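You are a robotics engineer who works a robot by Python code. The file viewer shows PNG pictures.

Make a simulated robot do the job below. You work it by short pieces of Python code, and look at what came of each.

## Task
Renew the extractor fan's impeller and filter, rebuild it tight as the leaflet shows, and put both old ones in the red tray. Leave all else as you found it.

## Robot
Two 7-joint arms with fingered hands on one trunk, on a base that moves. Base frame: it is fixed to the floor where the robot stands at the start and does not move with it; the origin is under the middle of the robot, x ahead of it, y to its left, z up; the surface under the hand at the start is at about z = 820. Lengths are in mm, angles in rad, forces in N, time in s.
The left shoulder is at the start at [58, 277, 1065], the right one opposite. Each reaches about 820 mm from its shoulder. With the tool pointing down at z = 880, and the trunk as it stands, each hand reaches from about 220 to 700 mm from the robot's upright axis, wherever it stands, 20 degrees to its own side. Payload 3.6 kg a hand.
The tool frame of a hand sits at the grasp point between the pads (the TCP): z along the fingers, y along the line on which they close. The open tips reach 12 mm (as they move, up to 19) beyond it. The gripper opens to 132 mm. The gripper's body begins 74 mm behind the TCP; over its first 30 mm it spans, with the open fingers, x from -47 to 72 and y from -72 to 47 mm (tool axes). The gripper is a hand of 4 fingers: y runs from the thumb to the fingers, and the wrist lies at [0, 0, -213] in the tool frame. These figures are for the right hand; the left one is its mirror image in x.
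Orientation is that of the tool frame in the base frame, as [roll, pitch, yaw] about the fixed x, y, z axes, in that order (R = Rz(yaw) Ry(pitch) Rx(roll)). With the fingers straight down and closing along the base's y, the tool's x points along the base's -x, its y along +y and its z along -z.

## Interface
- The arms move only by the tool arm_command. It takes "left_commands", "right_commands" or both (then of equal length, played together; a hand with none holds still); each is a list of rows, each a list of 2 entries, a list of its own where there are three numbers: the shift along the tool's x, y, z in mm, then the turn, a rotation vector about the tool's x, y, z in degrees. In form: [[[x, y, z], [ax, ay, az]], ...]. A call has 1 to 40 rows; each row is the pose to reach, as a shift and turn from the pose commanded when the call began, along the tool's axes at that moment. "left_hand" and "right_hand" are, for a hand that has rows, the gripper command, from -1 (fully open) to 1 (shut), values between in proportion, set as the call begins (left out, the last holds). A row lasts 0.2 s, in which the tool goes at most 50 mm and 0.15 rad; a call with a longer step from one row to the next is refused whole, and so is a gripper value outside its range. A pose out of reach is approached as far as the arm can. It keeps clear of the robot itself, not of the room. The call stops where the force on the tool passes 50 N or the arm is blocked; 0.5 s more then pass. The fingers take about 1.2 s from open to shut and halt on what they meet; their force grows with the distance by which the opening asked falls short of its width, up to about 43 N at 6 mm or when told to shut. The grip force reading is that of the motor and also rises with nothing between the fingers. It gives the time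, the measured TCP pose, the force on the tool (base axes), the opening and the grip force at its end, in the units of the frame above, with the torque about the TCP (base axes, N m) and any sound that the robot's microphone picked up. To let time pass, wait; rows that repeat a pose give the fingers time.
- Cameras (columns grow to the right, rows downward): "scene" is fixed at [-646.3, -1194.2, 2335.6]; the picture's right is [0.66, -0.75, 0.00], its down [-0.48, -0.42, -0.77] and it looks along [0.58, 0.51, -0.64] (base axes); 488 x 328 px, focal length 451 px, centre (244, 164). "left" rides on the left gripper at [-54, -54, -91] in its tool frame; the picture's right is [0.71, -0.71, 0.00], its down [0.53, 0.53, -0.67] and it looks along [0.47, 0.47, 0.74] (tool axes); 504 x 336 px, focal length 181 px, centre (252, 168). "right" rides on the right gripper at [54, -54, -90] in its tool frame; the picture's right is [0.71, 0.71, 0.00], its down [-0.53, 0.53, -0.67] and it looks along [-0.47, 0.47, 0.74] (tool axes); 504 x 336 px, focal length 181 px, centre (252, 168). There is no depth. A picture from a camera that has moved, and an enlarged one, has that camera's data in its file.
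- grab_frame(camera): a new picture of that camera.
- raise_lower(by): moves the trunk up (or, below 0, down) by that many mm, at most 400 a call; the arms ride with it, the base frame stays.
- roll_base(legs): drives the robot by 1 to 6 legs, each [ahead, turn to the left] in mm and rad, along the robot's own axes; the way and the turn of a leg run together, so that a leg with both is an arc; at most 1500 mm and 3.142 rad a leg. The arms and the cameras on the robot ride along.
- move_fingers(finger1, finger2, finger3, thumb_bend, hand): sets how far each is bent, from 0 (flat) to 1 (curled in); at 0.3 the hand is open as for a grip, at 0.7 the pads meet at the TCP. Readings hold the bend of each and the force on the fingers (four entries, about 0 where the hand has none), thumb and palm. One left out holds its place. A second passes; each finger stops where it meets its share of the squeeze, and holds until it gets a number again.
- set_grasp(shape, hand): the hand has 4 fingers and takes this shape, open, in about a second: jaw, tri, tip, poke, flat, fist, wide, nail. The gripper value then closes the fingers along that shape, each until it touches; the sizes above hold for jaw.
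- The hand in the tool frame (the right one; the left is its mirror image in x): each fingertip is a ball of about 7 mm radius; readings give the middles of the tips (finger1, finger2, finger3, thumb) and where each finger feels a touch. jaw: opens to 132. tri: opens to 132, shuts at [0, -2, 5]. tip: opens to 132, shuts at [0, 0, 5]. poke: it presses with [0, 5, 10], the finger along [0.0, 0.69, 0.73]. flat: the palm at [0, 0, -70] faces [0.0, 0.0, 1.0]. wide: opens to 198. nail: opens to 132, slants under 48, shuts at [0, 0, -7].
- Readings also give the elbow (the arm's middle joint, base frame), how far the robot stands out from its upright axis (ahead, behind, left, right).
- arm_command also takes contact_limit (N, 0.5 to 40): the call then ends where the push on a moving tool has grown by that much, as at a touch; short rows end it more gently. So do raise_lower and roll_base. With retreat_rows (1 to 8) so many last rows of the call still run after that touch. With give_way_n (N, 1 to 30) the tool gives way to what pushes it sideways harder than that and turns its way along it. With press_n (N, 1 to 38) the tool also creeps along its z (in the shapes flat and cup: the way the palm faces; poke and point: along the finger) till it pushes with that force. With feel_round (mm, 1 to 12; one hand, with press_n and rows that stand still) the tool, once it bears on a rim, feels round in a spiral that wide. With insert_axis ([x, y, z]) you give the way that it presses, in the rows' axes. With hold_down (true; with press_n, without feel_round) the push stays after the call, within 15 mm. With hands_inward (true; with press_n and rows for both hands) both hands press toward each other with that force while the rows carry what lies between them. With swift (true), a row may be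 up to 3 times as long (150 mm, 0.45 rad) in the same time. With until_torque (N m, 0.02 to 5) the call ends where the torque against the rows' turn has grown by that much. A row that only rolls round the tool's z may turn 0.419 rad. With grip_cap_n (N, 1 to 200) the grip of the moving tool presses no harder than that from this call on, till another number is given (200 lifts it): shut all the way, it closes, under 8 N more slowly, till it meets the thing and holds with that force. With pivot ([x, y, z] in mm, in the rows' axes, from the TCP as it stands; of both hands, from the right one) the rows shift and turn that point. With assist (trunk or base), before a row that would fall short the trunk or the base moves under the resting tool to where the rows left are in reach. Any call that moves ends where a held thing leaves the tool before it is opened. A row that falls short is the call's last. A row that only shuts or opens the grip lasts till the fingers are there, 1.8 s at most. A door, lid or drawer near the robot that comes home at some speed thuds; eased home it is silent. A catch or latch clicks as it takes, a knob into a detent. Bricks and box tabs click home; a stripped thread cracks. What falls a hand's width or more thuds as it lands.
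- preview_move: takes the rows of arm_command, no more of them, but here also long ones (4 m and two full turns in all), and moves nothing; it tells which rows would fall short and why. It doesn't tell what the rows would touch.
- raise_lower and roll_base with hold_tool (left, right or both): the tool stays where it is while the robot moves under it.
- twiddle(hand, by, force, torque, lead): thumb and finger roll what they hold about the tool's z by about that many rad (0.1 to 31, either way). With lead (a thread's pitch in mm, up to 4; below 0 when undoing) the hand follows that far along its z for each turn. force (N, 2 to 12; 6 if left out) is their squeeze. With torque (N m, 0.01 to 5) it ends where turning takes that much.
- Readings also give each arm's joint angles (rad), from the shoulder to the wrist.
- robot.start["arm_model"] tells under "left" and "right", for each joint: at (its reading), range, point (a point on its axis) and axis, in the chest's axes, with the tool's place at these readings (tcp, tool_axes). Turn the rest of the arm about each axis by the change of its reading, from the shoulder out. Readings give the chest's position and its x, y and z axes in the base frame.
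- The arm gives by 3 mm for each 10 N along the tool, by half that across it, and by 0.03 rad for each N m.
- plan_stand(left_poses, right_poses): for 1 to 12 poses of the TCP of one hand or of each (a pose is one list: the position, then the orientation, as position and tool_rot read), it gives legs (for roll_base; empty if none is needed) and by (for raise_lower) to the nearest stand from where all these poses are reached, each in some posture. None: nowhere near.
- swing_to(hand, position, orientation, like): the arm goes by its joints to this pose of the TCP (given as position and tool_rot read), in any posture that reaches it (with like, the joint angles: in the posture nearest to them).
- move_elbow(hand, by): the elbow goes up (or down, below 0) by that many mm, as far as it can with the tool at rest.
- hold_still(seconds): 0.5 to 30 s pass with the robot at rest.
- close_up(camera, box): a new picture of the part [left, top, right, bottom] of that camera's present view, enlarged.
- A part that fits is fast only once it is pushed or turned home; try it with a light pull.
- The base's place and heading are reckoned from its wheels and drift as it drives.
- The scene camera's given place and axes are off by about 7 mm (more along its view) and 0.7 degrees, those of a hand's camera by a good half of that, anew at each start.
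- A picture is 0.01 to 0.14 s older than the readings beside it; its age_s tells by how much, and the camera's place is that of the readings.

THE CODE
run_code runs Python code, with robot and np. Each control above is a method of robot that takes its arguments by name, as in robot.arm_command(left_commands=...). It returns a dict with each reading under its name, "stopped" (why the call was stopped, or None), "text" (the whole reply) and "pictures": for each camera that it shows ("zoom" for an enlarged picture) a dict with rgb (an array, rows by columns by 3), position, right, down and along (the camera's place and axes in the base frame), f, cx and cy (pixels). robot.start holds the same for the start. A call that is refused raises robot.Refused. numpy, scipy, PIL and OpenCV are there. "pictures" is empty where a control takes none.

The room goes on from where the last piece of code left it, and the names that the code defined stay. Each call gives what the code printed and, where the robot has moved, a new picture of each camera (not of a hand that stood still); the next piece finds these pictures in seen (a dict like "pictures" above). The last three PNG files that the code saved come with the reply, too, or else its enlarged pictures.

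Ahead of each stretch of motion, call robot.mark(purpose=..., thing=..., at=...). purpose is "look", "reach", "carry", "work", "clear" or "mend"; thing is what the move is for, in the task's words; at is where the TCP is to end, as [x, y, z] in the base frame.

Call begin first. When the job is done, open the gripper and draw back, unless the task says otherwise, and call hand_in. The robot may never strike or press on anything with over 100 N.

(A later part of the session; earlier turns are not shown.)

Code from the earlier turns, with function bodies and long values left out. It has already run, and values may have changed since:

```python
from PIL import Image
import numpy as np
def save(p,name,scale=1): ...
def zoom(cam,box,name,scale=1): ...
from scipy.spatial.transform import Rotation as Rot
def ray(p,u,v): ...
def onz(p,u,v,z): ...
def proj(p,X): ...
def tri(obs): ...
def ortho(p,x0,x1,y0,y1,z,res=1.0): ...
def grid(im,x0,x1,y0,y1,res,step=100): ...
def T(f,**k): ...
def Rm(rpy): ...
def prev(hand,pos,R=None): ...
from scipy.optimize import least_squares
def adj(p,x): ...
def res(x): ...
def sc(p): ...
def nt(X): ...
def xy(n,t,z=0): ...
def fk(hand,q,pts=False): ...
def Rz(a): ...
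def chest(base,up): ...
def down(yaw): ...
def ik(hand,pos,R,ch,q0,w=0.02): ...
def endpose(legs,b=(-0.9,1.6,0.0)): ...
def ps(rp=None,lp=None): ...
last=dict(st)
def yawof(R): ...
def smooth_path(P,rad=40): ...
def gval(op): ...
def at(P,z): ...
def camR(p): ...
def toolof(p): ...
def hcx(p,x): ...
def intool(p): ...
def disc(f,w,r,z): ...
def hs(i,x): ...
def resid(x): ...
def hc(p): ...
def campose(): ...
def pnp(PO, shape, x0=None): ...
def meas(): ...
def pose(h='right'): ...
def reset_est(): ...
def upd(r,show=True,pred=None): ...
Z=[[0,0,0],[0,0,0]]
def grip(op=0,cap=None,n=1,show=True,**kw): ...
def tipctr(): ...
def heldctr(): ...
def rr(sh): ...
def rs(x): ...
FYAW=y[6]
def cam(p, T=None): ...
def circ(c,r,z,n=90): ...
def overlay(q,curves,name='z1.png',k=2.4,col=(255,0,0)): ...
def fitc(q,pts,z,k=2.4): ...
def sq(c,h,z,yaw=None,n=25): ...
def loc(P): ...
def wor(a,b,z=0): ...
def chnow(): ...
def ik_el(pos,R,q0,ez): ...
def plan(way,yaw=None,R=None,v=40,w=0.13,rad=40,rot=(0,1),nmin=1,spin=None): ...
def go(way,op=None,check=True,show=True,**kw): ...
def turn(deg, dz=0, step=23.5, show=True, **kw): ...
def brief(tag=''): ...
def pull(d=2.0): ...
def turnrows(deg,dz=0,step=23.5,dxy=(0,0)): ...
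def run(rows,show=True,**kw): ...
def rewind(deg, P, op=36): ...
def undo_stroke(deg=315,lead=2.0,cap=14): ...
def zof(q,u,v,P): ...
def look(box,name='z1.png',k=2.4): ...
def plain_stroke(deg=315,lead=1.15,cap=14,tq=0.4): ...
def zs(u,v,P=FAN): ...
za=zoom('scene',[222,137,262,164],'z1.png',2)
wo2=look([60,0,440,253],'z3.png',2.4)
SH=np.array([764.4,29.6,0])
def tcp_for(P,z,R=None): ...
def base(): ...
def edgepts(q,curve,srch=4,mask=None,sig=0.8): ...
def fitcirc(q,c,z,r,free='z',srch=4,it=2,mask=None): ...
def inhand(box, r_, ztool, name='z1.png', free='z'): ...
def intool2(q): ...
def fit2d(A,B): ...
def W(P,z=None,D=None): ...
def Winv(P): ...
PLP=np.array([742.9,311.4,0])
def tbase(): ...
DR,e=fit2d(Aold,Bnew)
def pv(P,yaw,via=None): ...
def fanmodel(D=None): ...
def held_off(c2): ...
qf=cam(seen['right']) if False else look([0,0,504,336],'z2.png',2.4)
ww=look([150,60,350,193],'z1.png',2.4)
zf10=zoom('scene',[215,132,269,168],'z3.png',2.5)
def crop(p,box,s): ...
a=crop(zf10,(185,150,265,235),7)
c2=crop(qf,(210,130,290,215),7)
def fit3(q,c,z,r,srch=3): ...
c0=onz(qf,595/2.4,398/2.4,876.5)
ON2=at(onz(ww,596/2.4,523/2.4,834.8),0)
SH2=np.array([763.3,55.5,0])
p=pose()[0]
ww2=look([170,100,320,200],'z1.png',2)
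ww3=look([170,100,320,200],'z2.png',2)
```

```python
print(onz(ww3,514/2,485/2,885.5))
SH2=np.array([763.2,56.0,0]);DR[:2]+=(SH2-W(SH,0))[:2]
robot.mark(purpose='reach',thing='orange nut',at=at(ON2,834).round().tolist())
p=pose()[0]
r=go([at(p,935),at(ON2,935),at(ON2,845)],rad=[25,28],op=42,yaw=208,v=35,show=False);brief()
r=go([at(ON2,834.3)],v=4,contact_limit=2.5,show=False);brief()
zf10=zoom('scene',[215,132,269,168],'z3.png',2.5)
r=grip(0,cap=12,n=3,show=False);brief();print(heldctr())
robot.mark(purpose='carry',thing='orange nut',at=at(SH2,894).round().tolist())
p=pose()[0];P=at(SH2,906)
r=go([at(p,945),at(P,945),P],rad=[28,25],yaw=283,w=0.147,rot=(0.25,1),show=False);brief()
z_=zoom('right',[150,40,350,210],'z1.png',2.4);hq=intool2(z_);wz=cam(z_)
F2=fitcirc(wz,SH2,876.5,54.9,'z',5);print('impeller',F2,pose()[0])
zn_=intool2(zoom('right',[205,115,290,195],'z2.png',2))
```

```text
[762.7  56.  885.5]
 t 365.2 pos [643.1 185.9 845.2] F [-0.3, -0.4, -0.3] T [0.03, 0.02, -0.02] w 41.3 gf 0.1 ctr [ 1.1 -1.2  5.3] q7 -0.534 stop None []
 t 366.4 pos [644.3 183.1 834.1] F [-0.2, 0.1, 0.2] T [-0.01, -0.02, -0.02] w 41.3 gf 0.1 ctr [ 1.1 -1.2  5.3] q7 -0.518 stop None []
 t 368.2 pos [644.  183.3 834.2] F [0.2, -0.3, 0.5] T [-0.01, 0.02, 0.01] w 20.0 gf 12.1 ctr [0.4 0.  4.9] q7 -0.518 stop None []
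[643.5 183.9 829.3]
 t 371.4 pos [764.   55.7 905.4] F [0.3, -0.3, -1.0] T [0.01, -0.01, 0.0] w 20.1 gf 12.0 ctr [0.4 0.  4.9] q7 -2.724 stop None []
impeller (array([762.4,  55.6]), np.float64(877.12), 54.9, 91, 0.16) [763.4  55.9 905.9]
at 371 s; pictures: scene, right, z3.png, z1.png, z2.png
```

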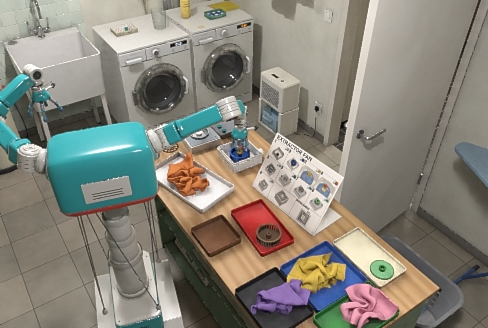

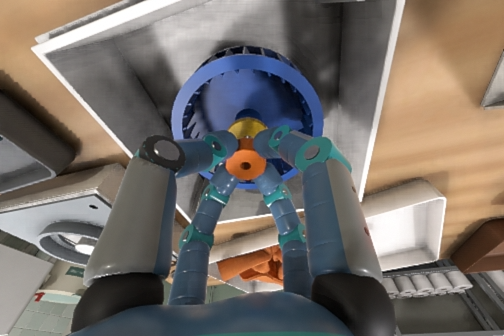

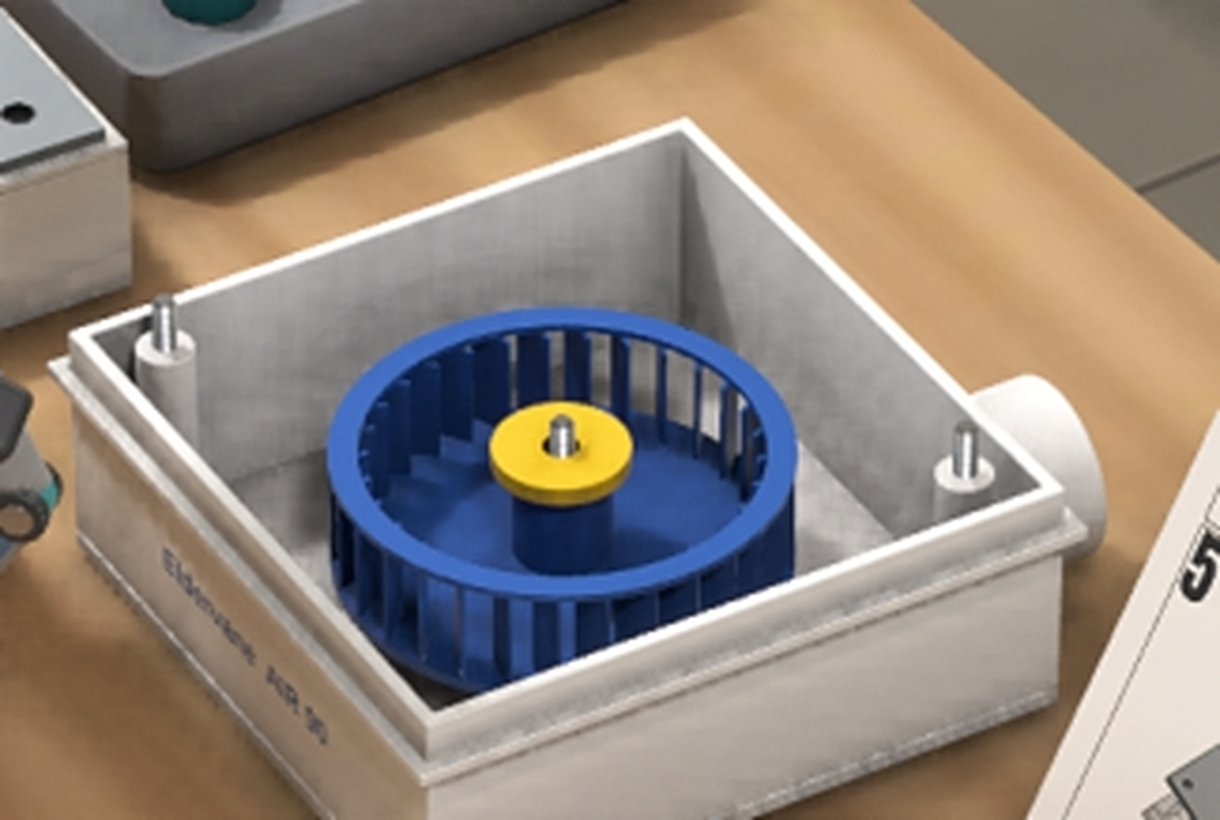

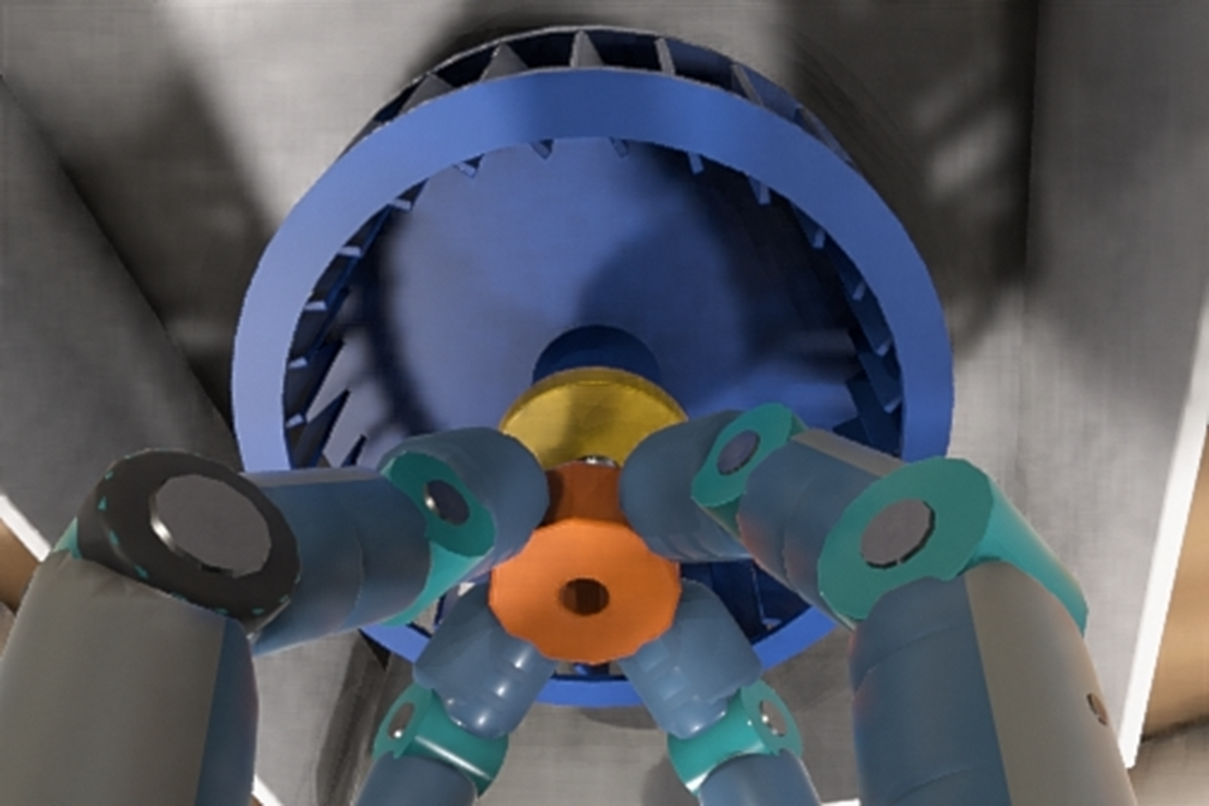

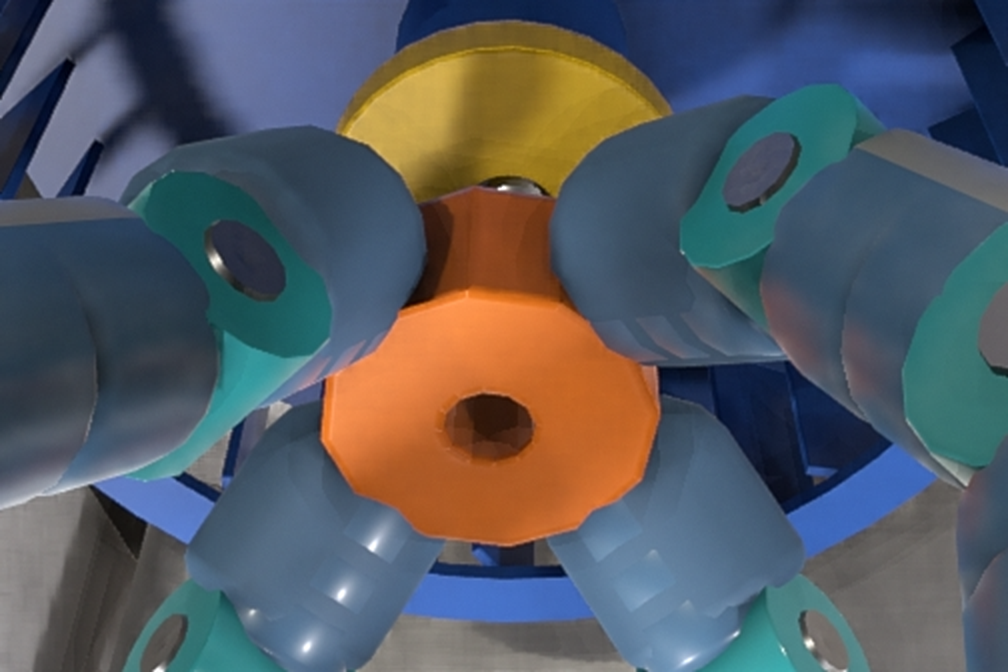

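```python
for z in (0,0.7,1.5): print(z,onz(zn_,489/2,427/2,z))
print(fitcirc(zn_,onz(zn_,489/2,427/2,0.7),0.7,3.3,'r',3))
Fi=fitcirc(hq,[0,0],-29,54.9,'z',6);print('impeller in tool frame',Fi)
Fw=fitcirc(zn_,Fi[0],Fi[1]+0.2,16.6,'r',3,mask=lambda uv:uv[1]<70);print('washer',Fw)
off=onz(zn_,489/2,427/2,0.7)[:2]
d=held_off(Fi[0]-off);print('shift',d)
P=pose()[0]+d
r=go([at(P,902),at(P,889)],v=2,rad=2,contact_limit=3)
wz=look([205,115,290,195],'z2.png',2)
```

```text
0 [-1.4 -0.7  0. ]
0.7 [-0.9 -0.3  0.7]
1.5 [-0.4  0.2  1.5]
(array([-1. , -0.4]), 0.7, np.float64(3.32), 119, 0.05)
impeller in tool frame (array([-0.1, -1.1]), np.float64(-28.53), 54.9, 101, 0.17)
washer (array([-1.3, -1.8]), np.float64(-28.33), np.float64(17.27), 27, 0.06)
shift [-0.6 -1.   0. ]
t 373.7 contact_force: [-0.4, 0.7, 2.1] | torque: [0.02, 0.03, 0.01] | grip_width: 20.1 | grip_force: 11.9 | finger forces: [10.3, 11.0, 11.8, 0.0, 11.1, 0.0] | fingertips: [[16.4, 0.8, 5.4], [-0.6, 16.0, 4.8], [-15.6, -0.6, 4.7], [0.2, -16.0, 4.8]] | touch: [[11.4, 0.2, 5.4], [0.5, 11.5, 5.0], [-11.1, -0.6, 4.9], [-0.6, -12.4, 5.1]] | joint angles: [0.976, 2.196, -1.73, 1.787, 2.012, -0.878, -2.721] | right joints allow a turn about the tool's z of: [6.283, -0.175] | robot x, y, heading: [86.0, 231.6, 1.05] | stopped in row 9 (right hand): the force on the tool changed by as much as was asked; the commanded pose now lies on the row's line, as far along as the tool got
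   meas [762.9  54.8 895.7] est [762.9  54.8 895.7] nt [717.4 265.2 895.7] tilt [ 0.8 -0.8] yaw -77.1 elbow nt [ 557.   96. 1285.]
at 374 s; pictures: scene, right, z2.png
```

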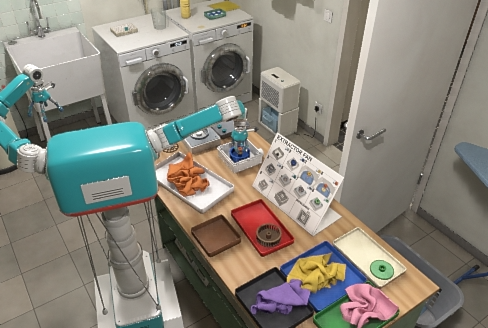

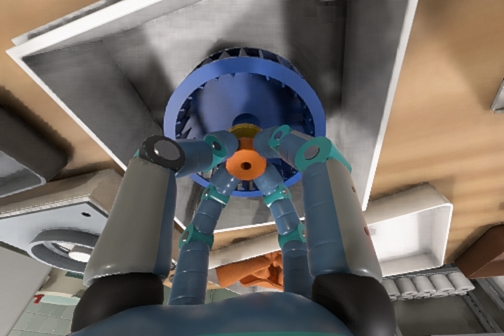

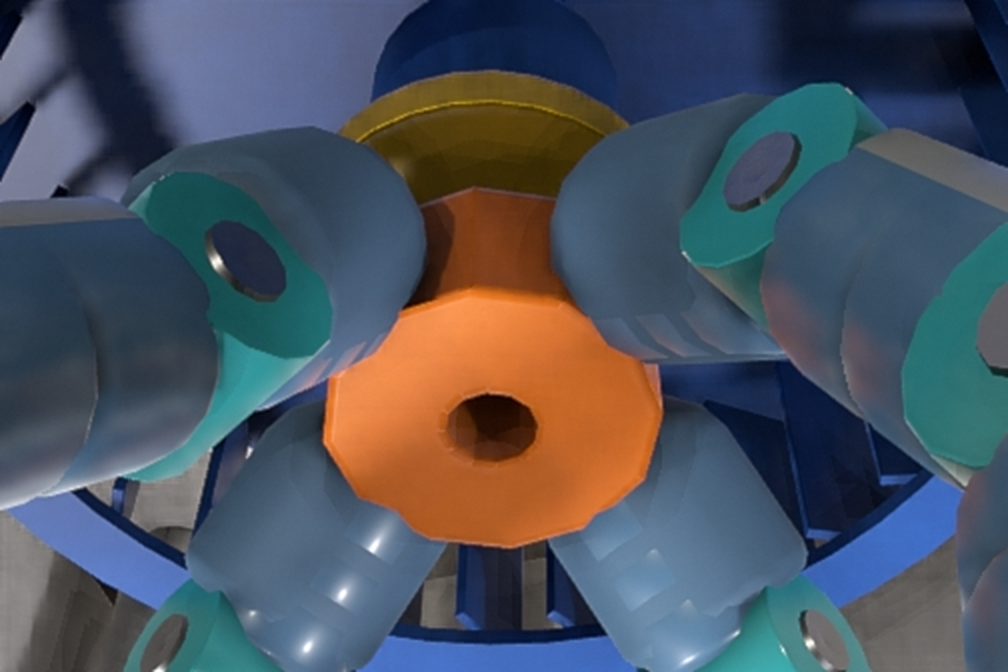

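```python
robot.mark(purpose='work',thing='orange nut',at=at(SH2,890).round().tolist())
rows=turnrows(-315,0,step=20)
r=run(rows,show=False,press_n=3,until_torque=0.15,pivot=[-0.7,0.3,0]);brief('start')
print([l for l in r['text'].split('\n') if not l.startswith(('left','right_','chest','trunk','stands'))])
p,R=pose()
fz=pull(2.5)
wz=look([205,115,290,195],'z2.png',2)
```

```text
start t 377.6 pos [762.5  54.9 890.7] F [-2.3, 0.3, 2.7] T [0.02, 0.02, 0.03] w 20.2 gf 11.5 ctr [0.4 0.1 4.7] q7 2.613 stop None []
['t: 377.6', "right joints allow a turn about the tool's z of: [0.698, -5.76]", 'robot x, y, heading: [86.0, 231.6, 1.05]', 'stops so far: 1']
pull t 378.9 pos [762.6  54.9 891.1] F [-1.8, 1.1, -3.3] T [0.01, 0.01, 0.03] w 20.2 gf 12.3 ctr [0.4 0.1 4.7] q7 2.608 stop None []
at 379 s; pictures: scene, right, z2.png
```

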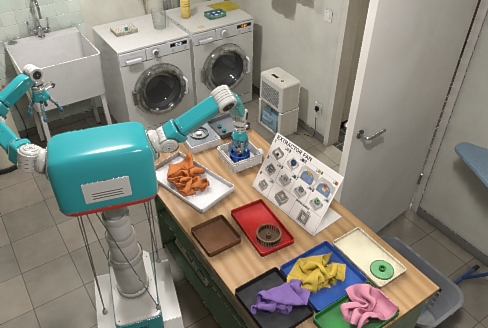

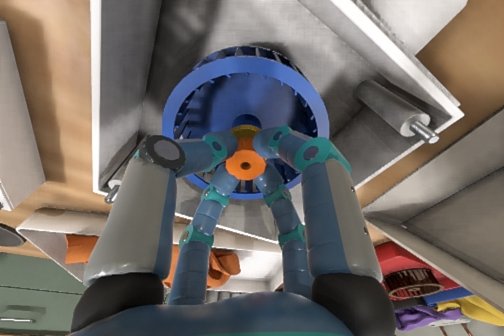

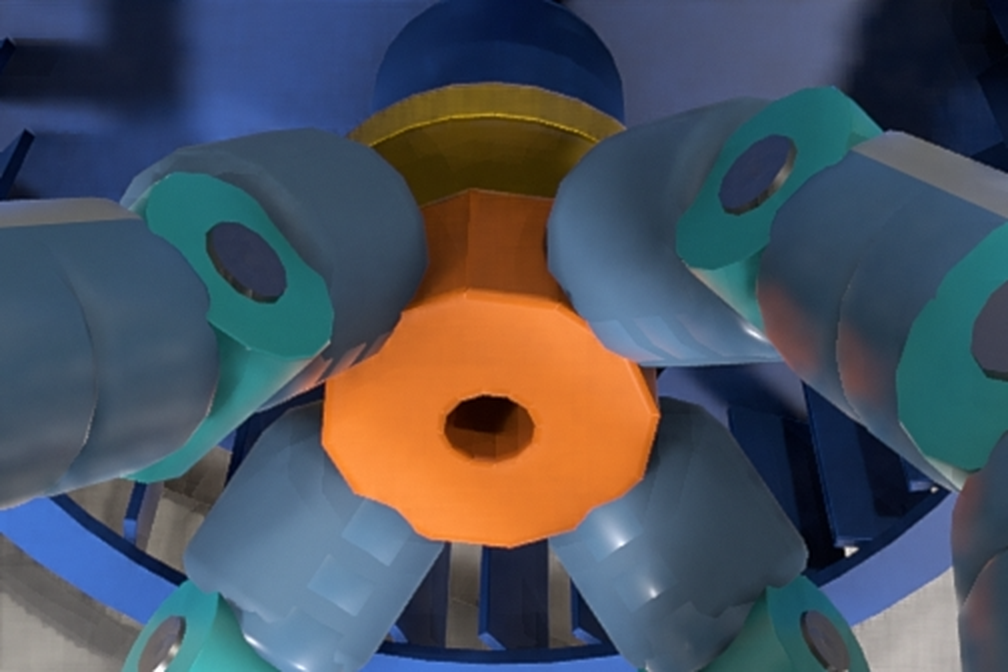

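```python
print(nt(np.array(last['right_elbow'])),last['right_joint angles'],np.degrees(yawof(meas()[1])),meas()[1][:2,2]*1000)
def nutgap(name='tmp.png'):
    hq=intool2(zoom('right',[150,40,350,210],name,2.4))
    zg=876.5-meas()[0][2]
    Fi=fitcirc(hq,[0,0],zg,54.9,'z',7,it=3)
    zn_=intool2(zoom('right',[205,115,290,195],'z2.png',2))
    return hq,Fi,zn_
hq,Fi,zn_=nutgap();print(Fi)
o=onz(zn_,489/2,427/2,0.7);print(fitcirc(zn_,o,0.7,3.32,'r',3), zof(zn_,489/2,427/2,np.r_[Fi[0],0]))
# the tight state before the strip-down
hq0=intool2(wo2);Fi0=fitcirc(hq0,[0,0],-12,54.9,'z',5,it=3);print('orig',Fi0,zof(hq0,592/2.4,528/2.4,np.r_[Fi0[0],0]))
```

```text
[ 557.8  138.6 1309.7] [0.269, 2.204, -1.22, 1.777, 2.318, -0.71, 2.608] -31.856453409273776 [-6.8  2.3]
(array([0.3, 0.9]), np.float64(-15.12), 54.9, 91, 0.1)
(array([-1.1, -0.5]), 0.7, np.float64(3.3), 120, 0.04) (np.float64(2.672369535081671), np.float64(0.02946662137242234))
orig (array([-0.1, -0.4]), np.float64(-11.92), 54.9, 93, 0.18) (np.float64(1.3772855956949712), np.float64(0.5060954786007648))
at 379 s; pictures: tmp.png, z2.png
```

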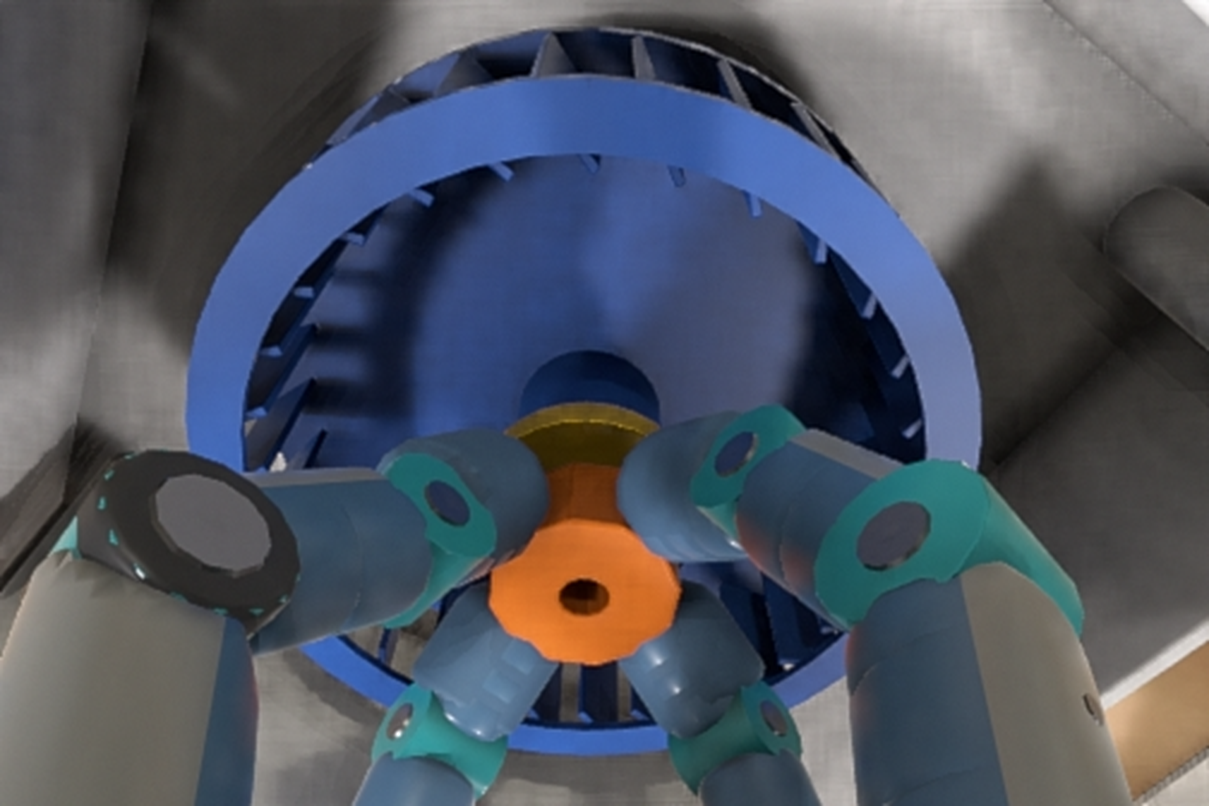

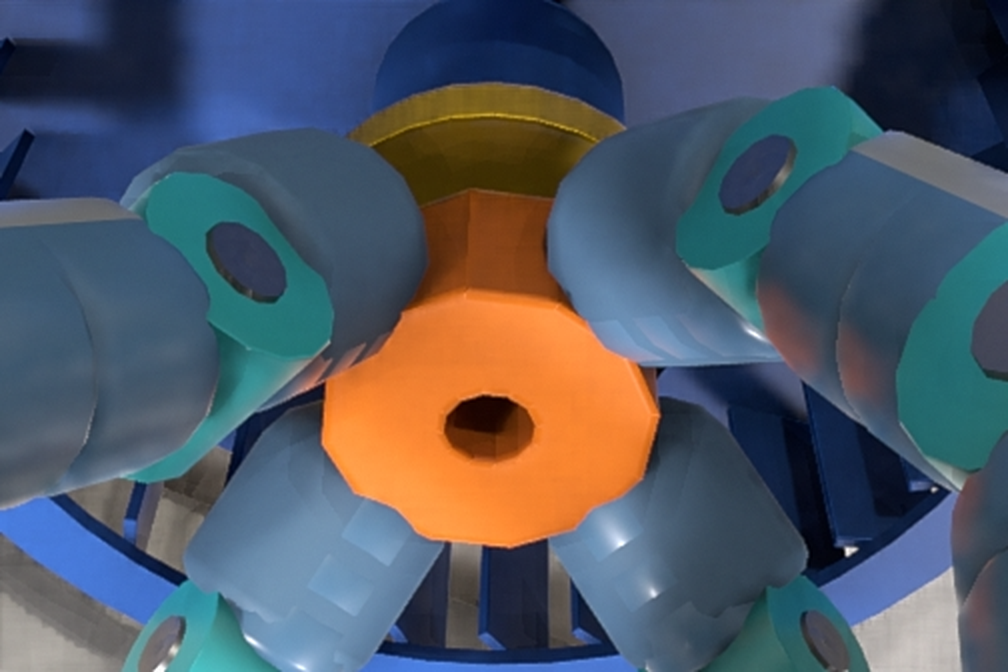

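```python
def do_stroke(deg=315,lead=1.0,cap=6,tq=0.1,step=21):
    y0=last['right_joint angles'][6];R0=pose()[1]
    r=run([Z,Z]+turnrows(-deg,-lead*deg/360,step=step),show=False,right_hand=1,grip_cap_n=cap,until_torque=tq)
    turned=(-np.degrees(yawof(meas()[1])-yawof(R0)))%360
    brief('stroke %.0f'%turned);return turned
SH2=np.array([762.9,55.3,0]);zn=892.3;tot=315
for i in range(4):
    deg=min(315,np.degrees(last['right_joint angles'][6]+2.75))
    rewind(deg,at(SH2,zn),op=36)
    t_=do_stroke(min(315,np.degrees(2.75-last['right_joint angles'][6])));tot+=t_;zn=max(889.8,zn-0.85)
    print(tot,nt(np.array(last['right_elbow'])),last['right_joint angles'])
    if last['stopped']: break
hq,Fi,zn_=nutgap();print(Fi)
```

```text
stroke 307 t 388.0 pos [763.2  55.2 890.9] F [-1.6, -1.9, -1.3] T [0.01, 0.02, 0.06] w 19.3 gf 6.0 ctr [-1.2  0.2  5.3] q7 2.613 stop None []
621.727176681404 [ 556.8  137.6 1309.8] [0.279, 2.203, -1.229, 1.777, 2.307, -0.705, 2.613]
stroke 308 t 397.4 pos [764.   55.9 890.1] F [-1.7, -1.5, 0.5] T [-0.05, 0.06, 0.04] w 20.4 gf 5.0 ctr [-0.5  1.   5.1] q7 2.627 stop None []
929.8262793454071 [ 558.1  136.4 1312.6] [0.274, 2.199, -1.222, 1.775, 2.306, -0.709, 2.627]
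stroke 308 t 406.8 pos [761.2  54.9 889. ] F [-1.4, -1.9, 0.3] T [0.01, -0.01, 0.01] w 21.0 gf 6.0 ctr [0.8 0.8 5.6] q7 2.623 stop None []
1238.083525445978 [ 560.9  139.4 1308.8] [0.29, 2.196, -1.237, 1.775, 2.302, -0.707, 2.623]
stroke 307 t 416.0 pos [763.9  54.2 888.5] F [-1.8, -1.7, 0.3] T [-0.01, 0.0, 0.02] w 21.8 gf 5.7 ctr [-1.  -0.2  4.7] q7 2.628 stop None []
1545.4881368724978 [ 557.4  139.6 1308.7] [0.304, 2.196, -1.243, 1.777, 2.285, -0.716, 2.628]
(array([-0.4,  0.3]), np.float64(-12.54), 54.9, 88, 0.13)
at 416 s; pictures: scene, tmp.png, z2.png
```

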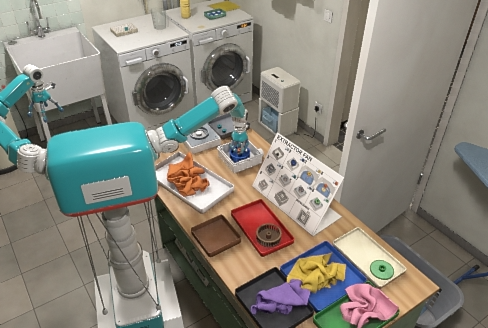

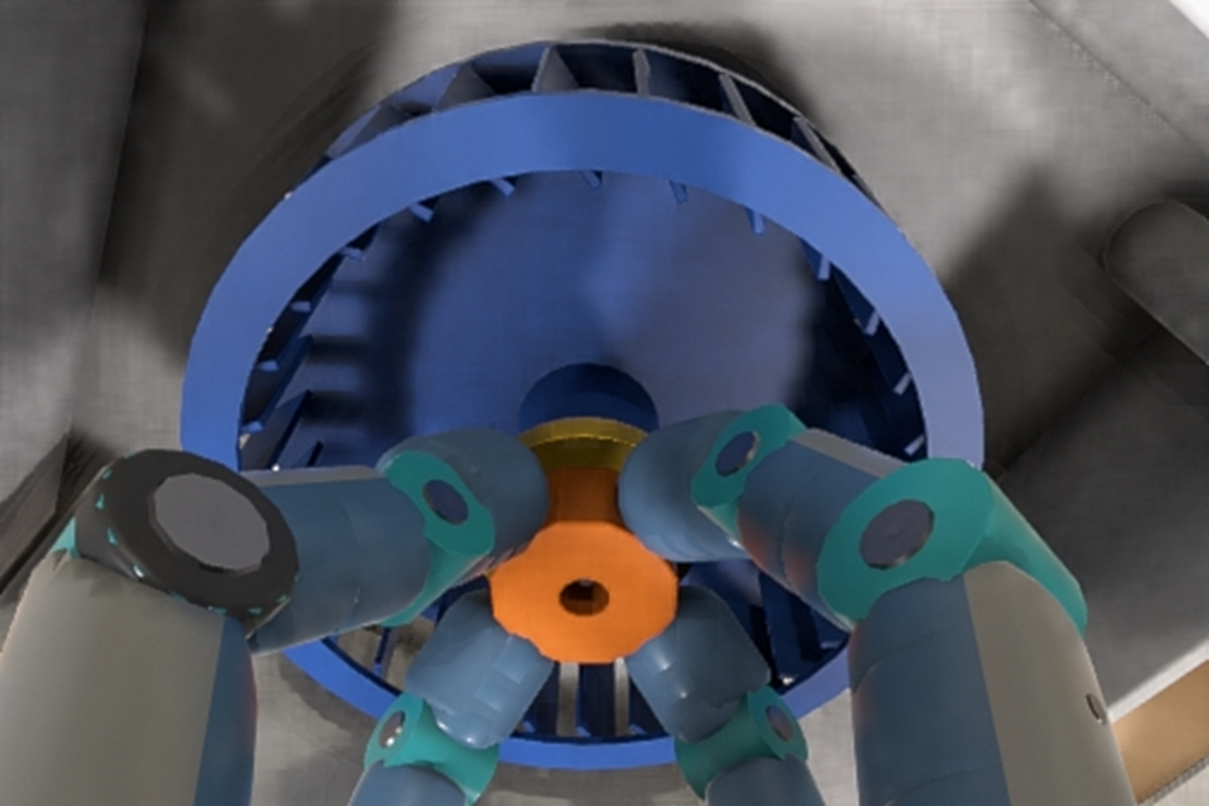

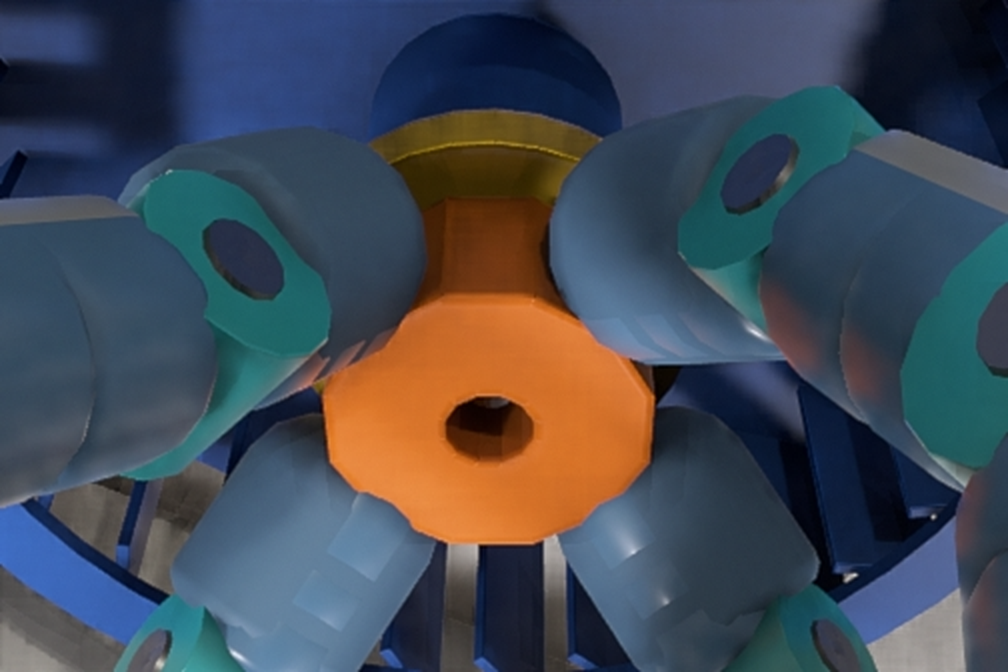

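```python
zc2=zoom('scene',[222,137,262,164],'z1.png',2)
print(zof(zn_,489/2,429/2,np.r_[Fi[0],0])[0]-Fi[1])
a=crop(za,(170,115,270,225),6);b2=crop(zc2,(170,115,270,225),6)
Image.fromarray(np.concatenate([a,b2],1)).save('z2.png')
```

```text
14.350562860456613
at 416 s; pictures: z1.png, z2.png
```

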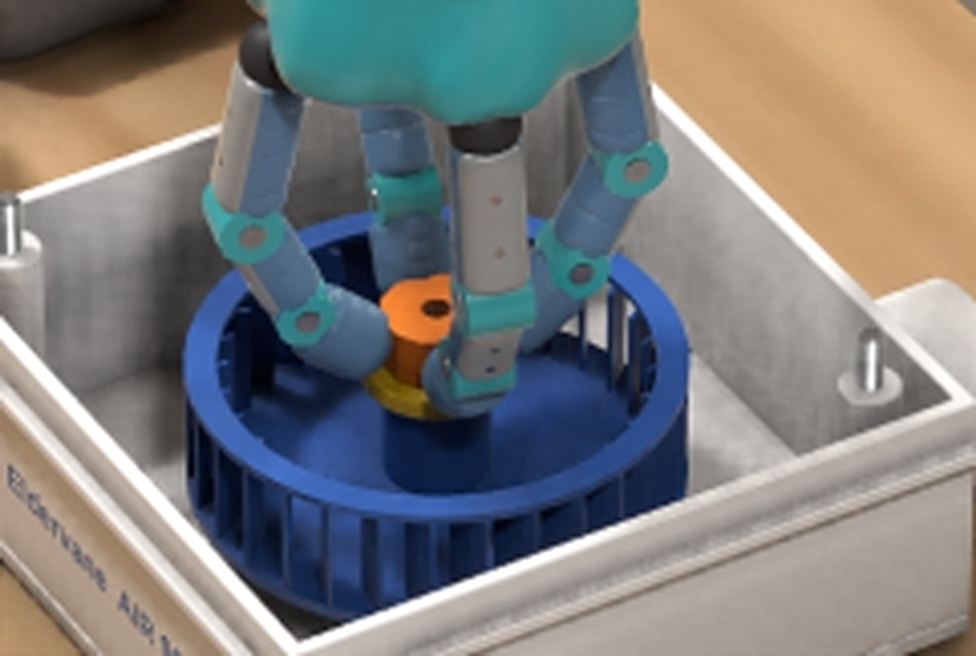

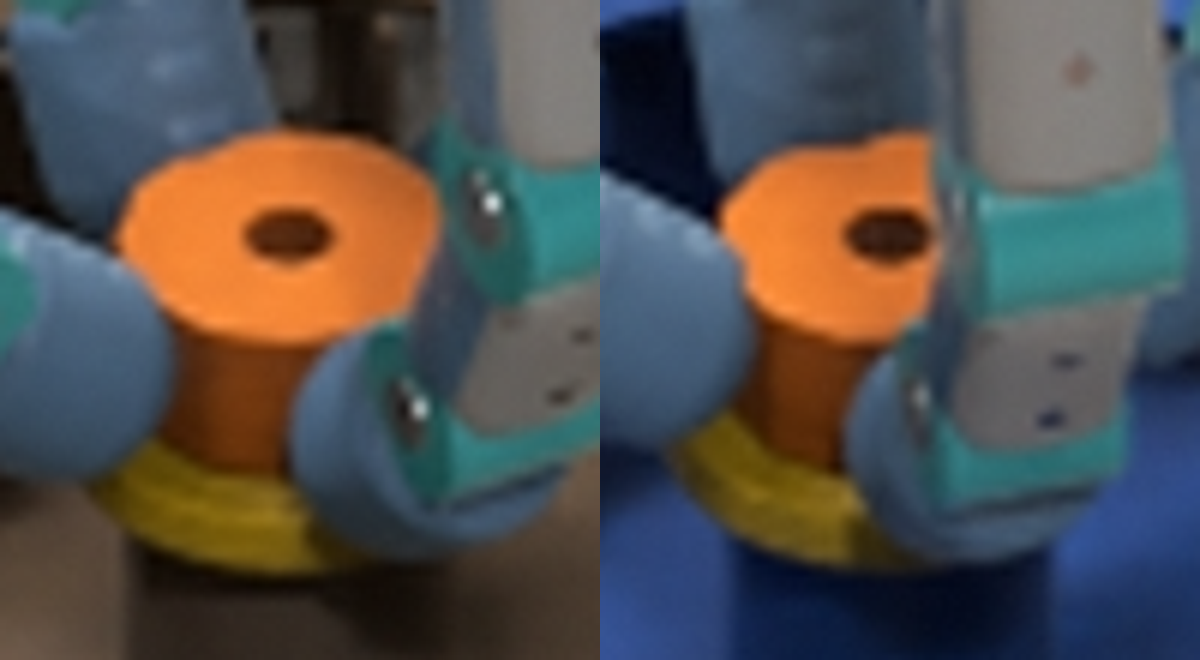

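```python
rewind(180,at(SH2,889.8),op=36)
r=grip(0,cap=12,n=3,show=False);brief()
zn0=zoom('right',[205,115,290,195],'z1.png',2)
y0=yawof(meas()[1])
r=run(turnrows(-175,-0.2,step=6),show=False,until_torque=0.12);brief('turned %.0f'%((-np.degrees(yawof(meas()[1])-y0))%360))
zn1=zoom('right',[205,115,290,195],'z2.png',2)
zc2=zoom('scene',[215,132,269,168],'z3.png',2.5)
```

```text
t 420.9 pos [762.2  54.3 890.3] F [-0.2, -0.4, -0.8] T [0.03, 0.02, -0.03] w 19.5 gf 12.2 ctr [ 0.8 -0.2  5.2] q7 -0.426 stop None []
turned 47 t 424.4 pos [763.   55.  888.7] F [-1.7, -1.9, 1.0] T [0.0, -0.02, 0.06] w 19.5 gf 12.4 ctr [-1.  -0.2  5.2] q7 0.37 stop stopped in row 10 (right hand): the torque grew by the amount asked; the commanded pose is now the measured one []
at 424 s; pictures: scene, right, z1.png, z2.png, z3.png
```

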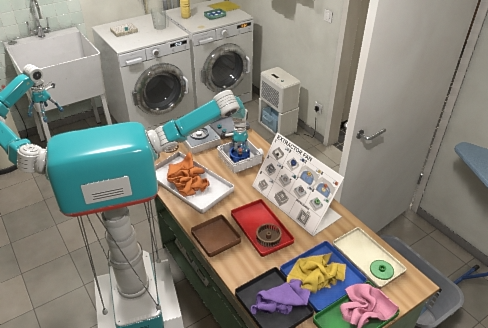

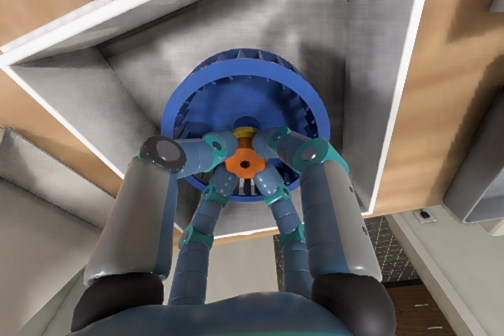

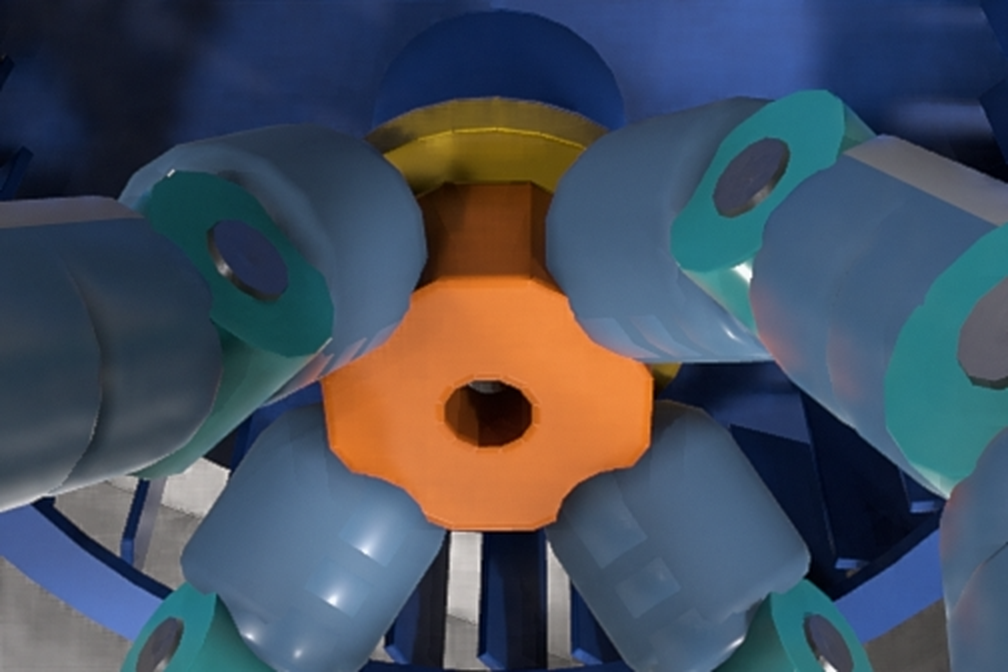

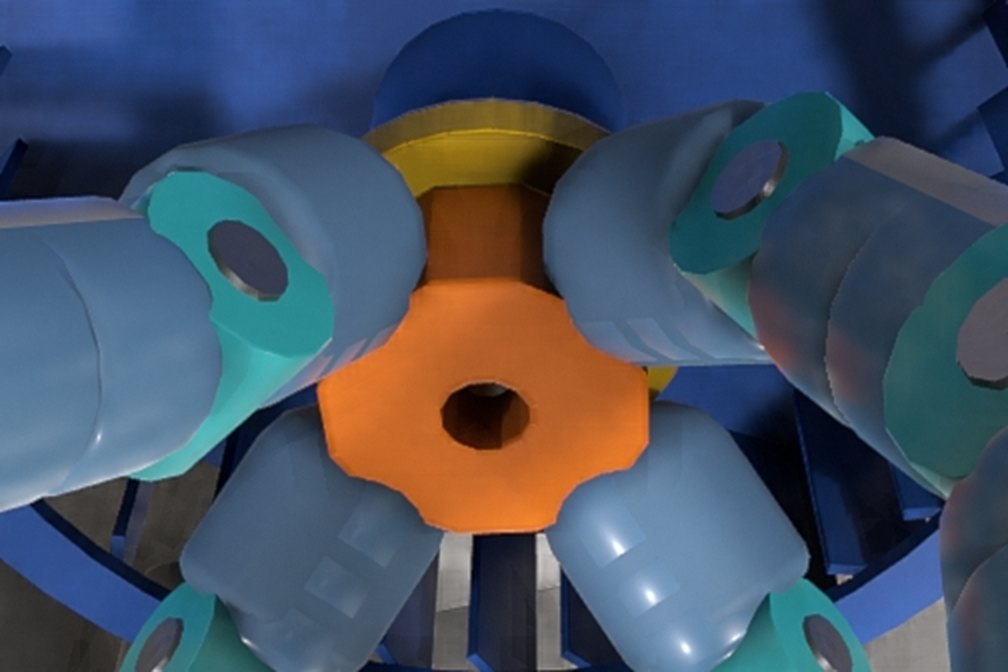

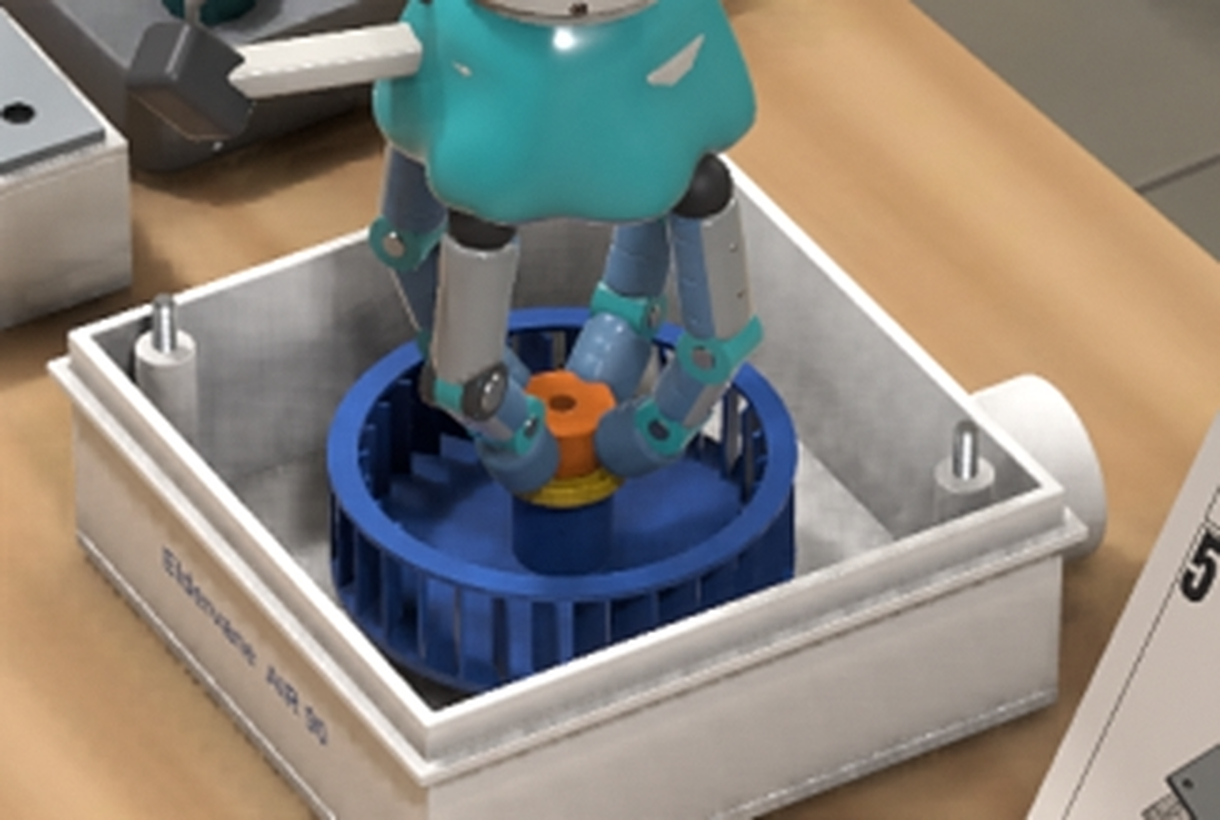

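```python
def snug(tq=0.16,mx=30,step=2):
    y0=yawof(meas()[1])
    r=run([[[0,0,0],[0,0,float(a)]] for a in np.arange(step,mx+0.1,step)],show=False,until_torque=tq);brief('snug %.1f'%((-np.degrees(yawof(meas()[1])-y0)+180)%360-180))
snug()
zn1=zoom('right',[205,115,290,195],'z2.png',2)
zc2=zoom('scene',[215,132,269,168],'z3.png',2.5)
```

```text
snug 19.2 t 428.8 pos [763.   54.9 888.6] F [-0.6, -1.7, 1.1] T [-0.05, -0.01, 0.15] w 19.4 gf 11.5 ctr [-1.  -0.6  4.8] q7 0.705 stop stopped in row 11 (right hand): the torque grew by the amount asked; the commanded pose is now the measured one []
at 429 s; pictures: scene, right, z2.png, z3.png
```

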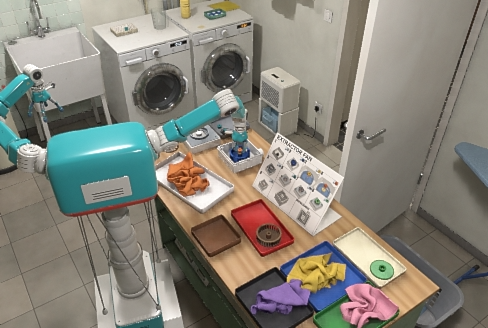

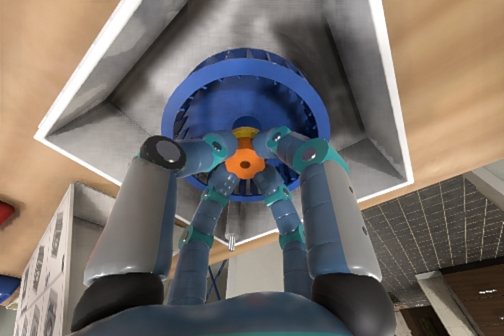

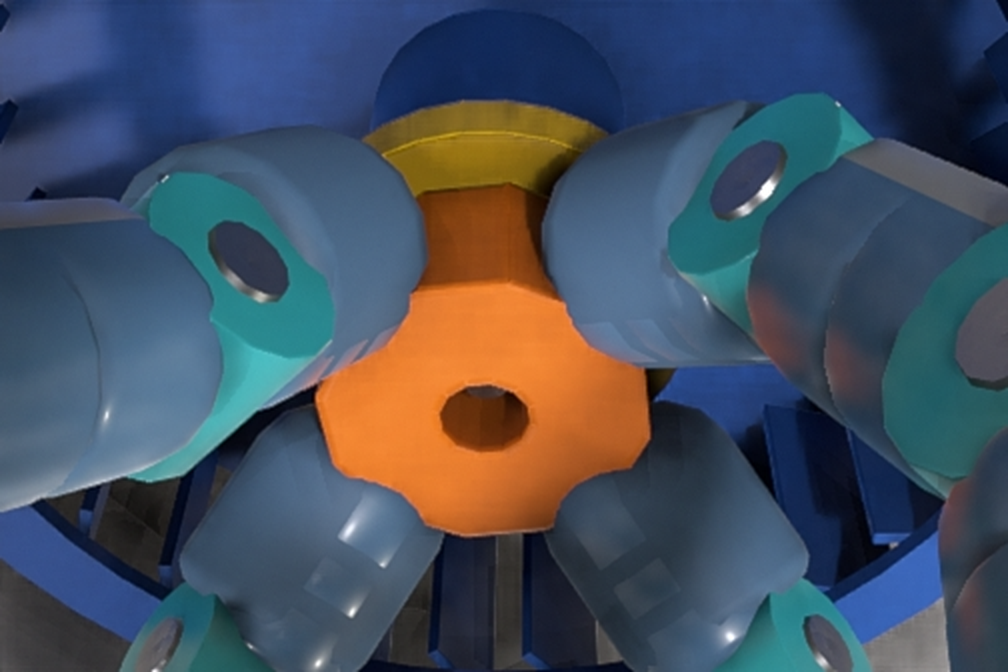

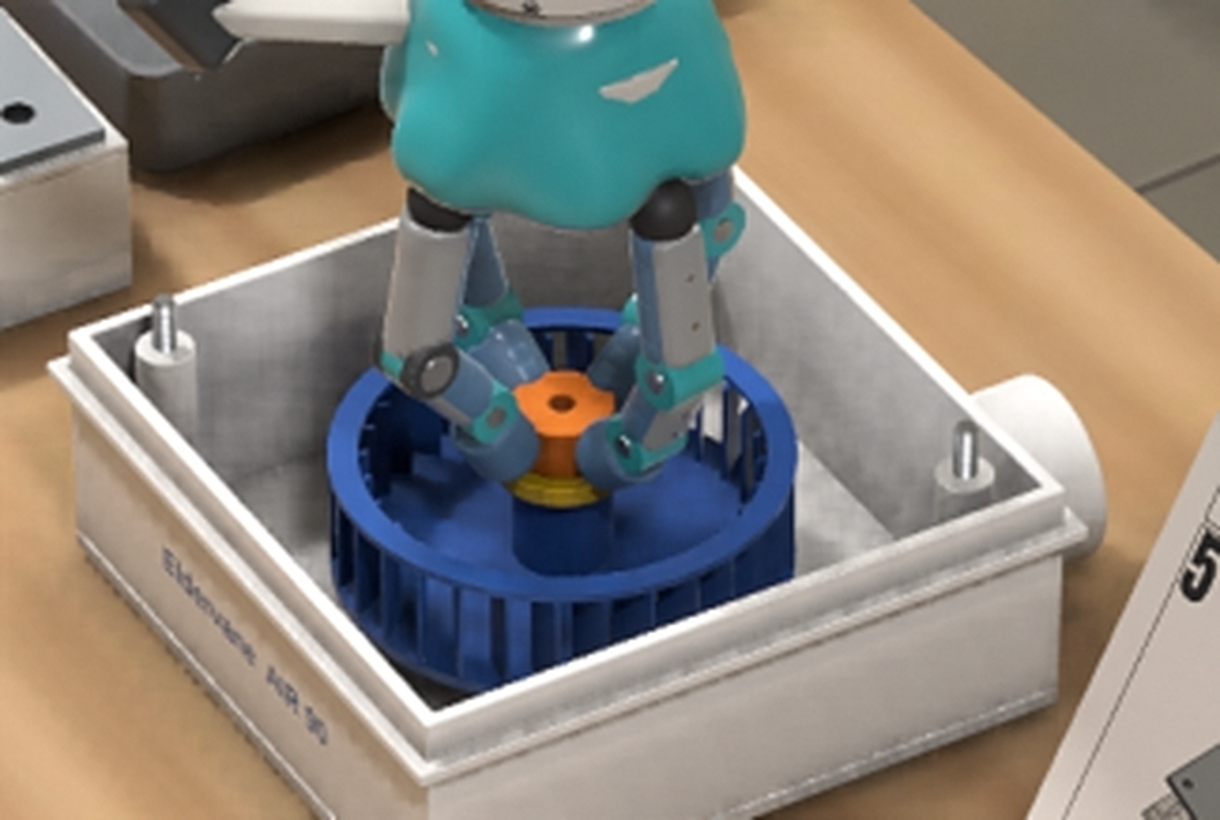

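```python
robot.mark(purpose='clear',thing='orange nut',at=at(pose()[0],930).round().tolist())
r=run([Z]*3,show=False,right_hand=gval(42));brief()
DR[:2]+=(np.array([762.9,55.4,0])-W(SH,0))[:2]
PL2=W(PLP,0);ypl=140.2+np.degrees(DR[2])
robot.mark(purpose='reach',thing='plate',at=at(PL2,882).round().tolist())
p=pose()[0]
r=go([at(p,925)],show=False)
wtop=look([0,0,504,336],'z2.png',2.4)
overlay(wtop,fanmodel(),'z2.png')
r=go([at(p,950)+(at(PL2,0)-at(p,0))*0.12,at(PL2,950),at(PL2,912)],rad=[25,30],yaw=ypl,op=132)
wp=look([0,0,504,336],'z1.png',2.4)
overlay(wp,[circ(PL2,54.5,882),sq(PL2,83,868.5,FYAW+DR[2])])
zf10=zoom('scene',[215,132,269,168],'z3.png',2.5)
```

```text
t 430.4 pos [762.8  55.4 888.2] F [0.1, 0.6, 0.3] T [-0.03, -0.02, 0.02] w 42.0 gf 0.0 ctr [-0.4 -0.8  5.3] q7 0.712 stop None []
t 433.7 contact_force: [-0.1, 0.0, 0.4] | torque: [0.0, -0.03, -0.03] | grip_width: 131.6 | grip_force: 0.1 | finger forces: [0.1, 0.0, 0.1, 0.1, 0.0, 0.0] | fingertips: [[73.5, -0.4, 5.1], [-0.3, 72.6, 5.8], [-71.5, 0.4, 5.2], [0.0, -73.6, 5.3]] | joint angles: [0.782, 1.552, -0.853, 1.7, 1.614, -1.426, 0.492] | right joints allow a turn about the tool's z of: [2.443, -3.491] | robot x, y, heading: [86.0, 231.6, 1.05]
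   meas [734.7 337.8 913. ] est [733.5 336.8 912.3] nt [611.5 529.1 913. ] tilt [-0.7 -4.1] yaw 141.7 elbow nt [ 613.  244. 1168.]
at 434 s; pictures: scene, right, z2.png, z1.png, z3.png
```

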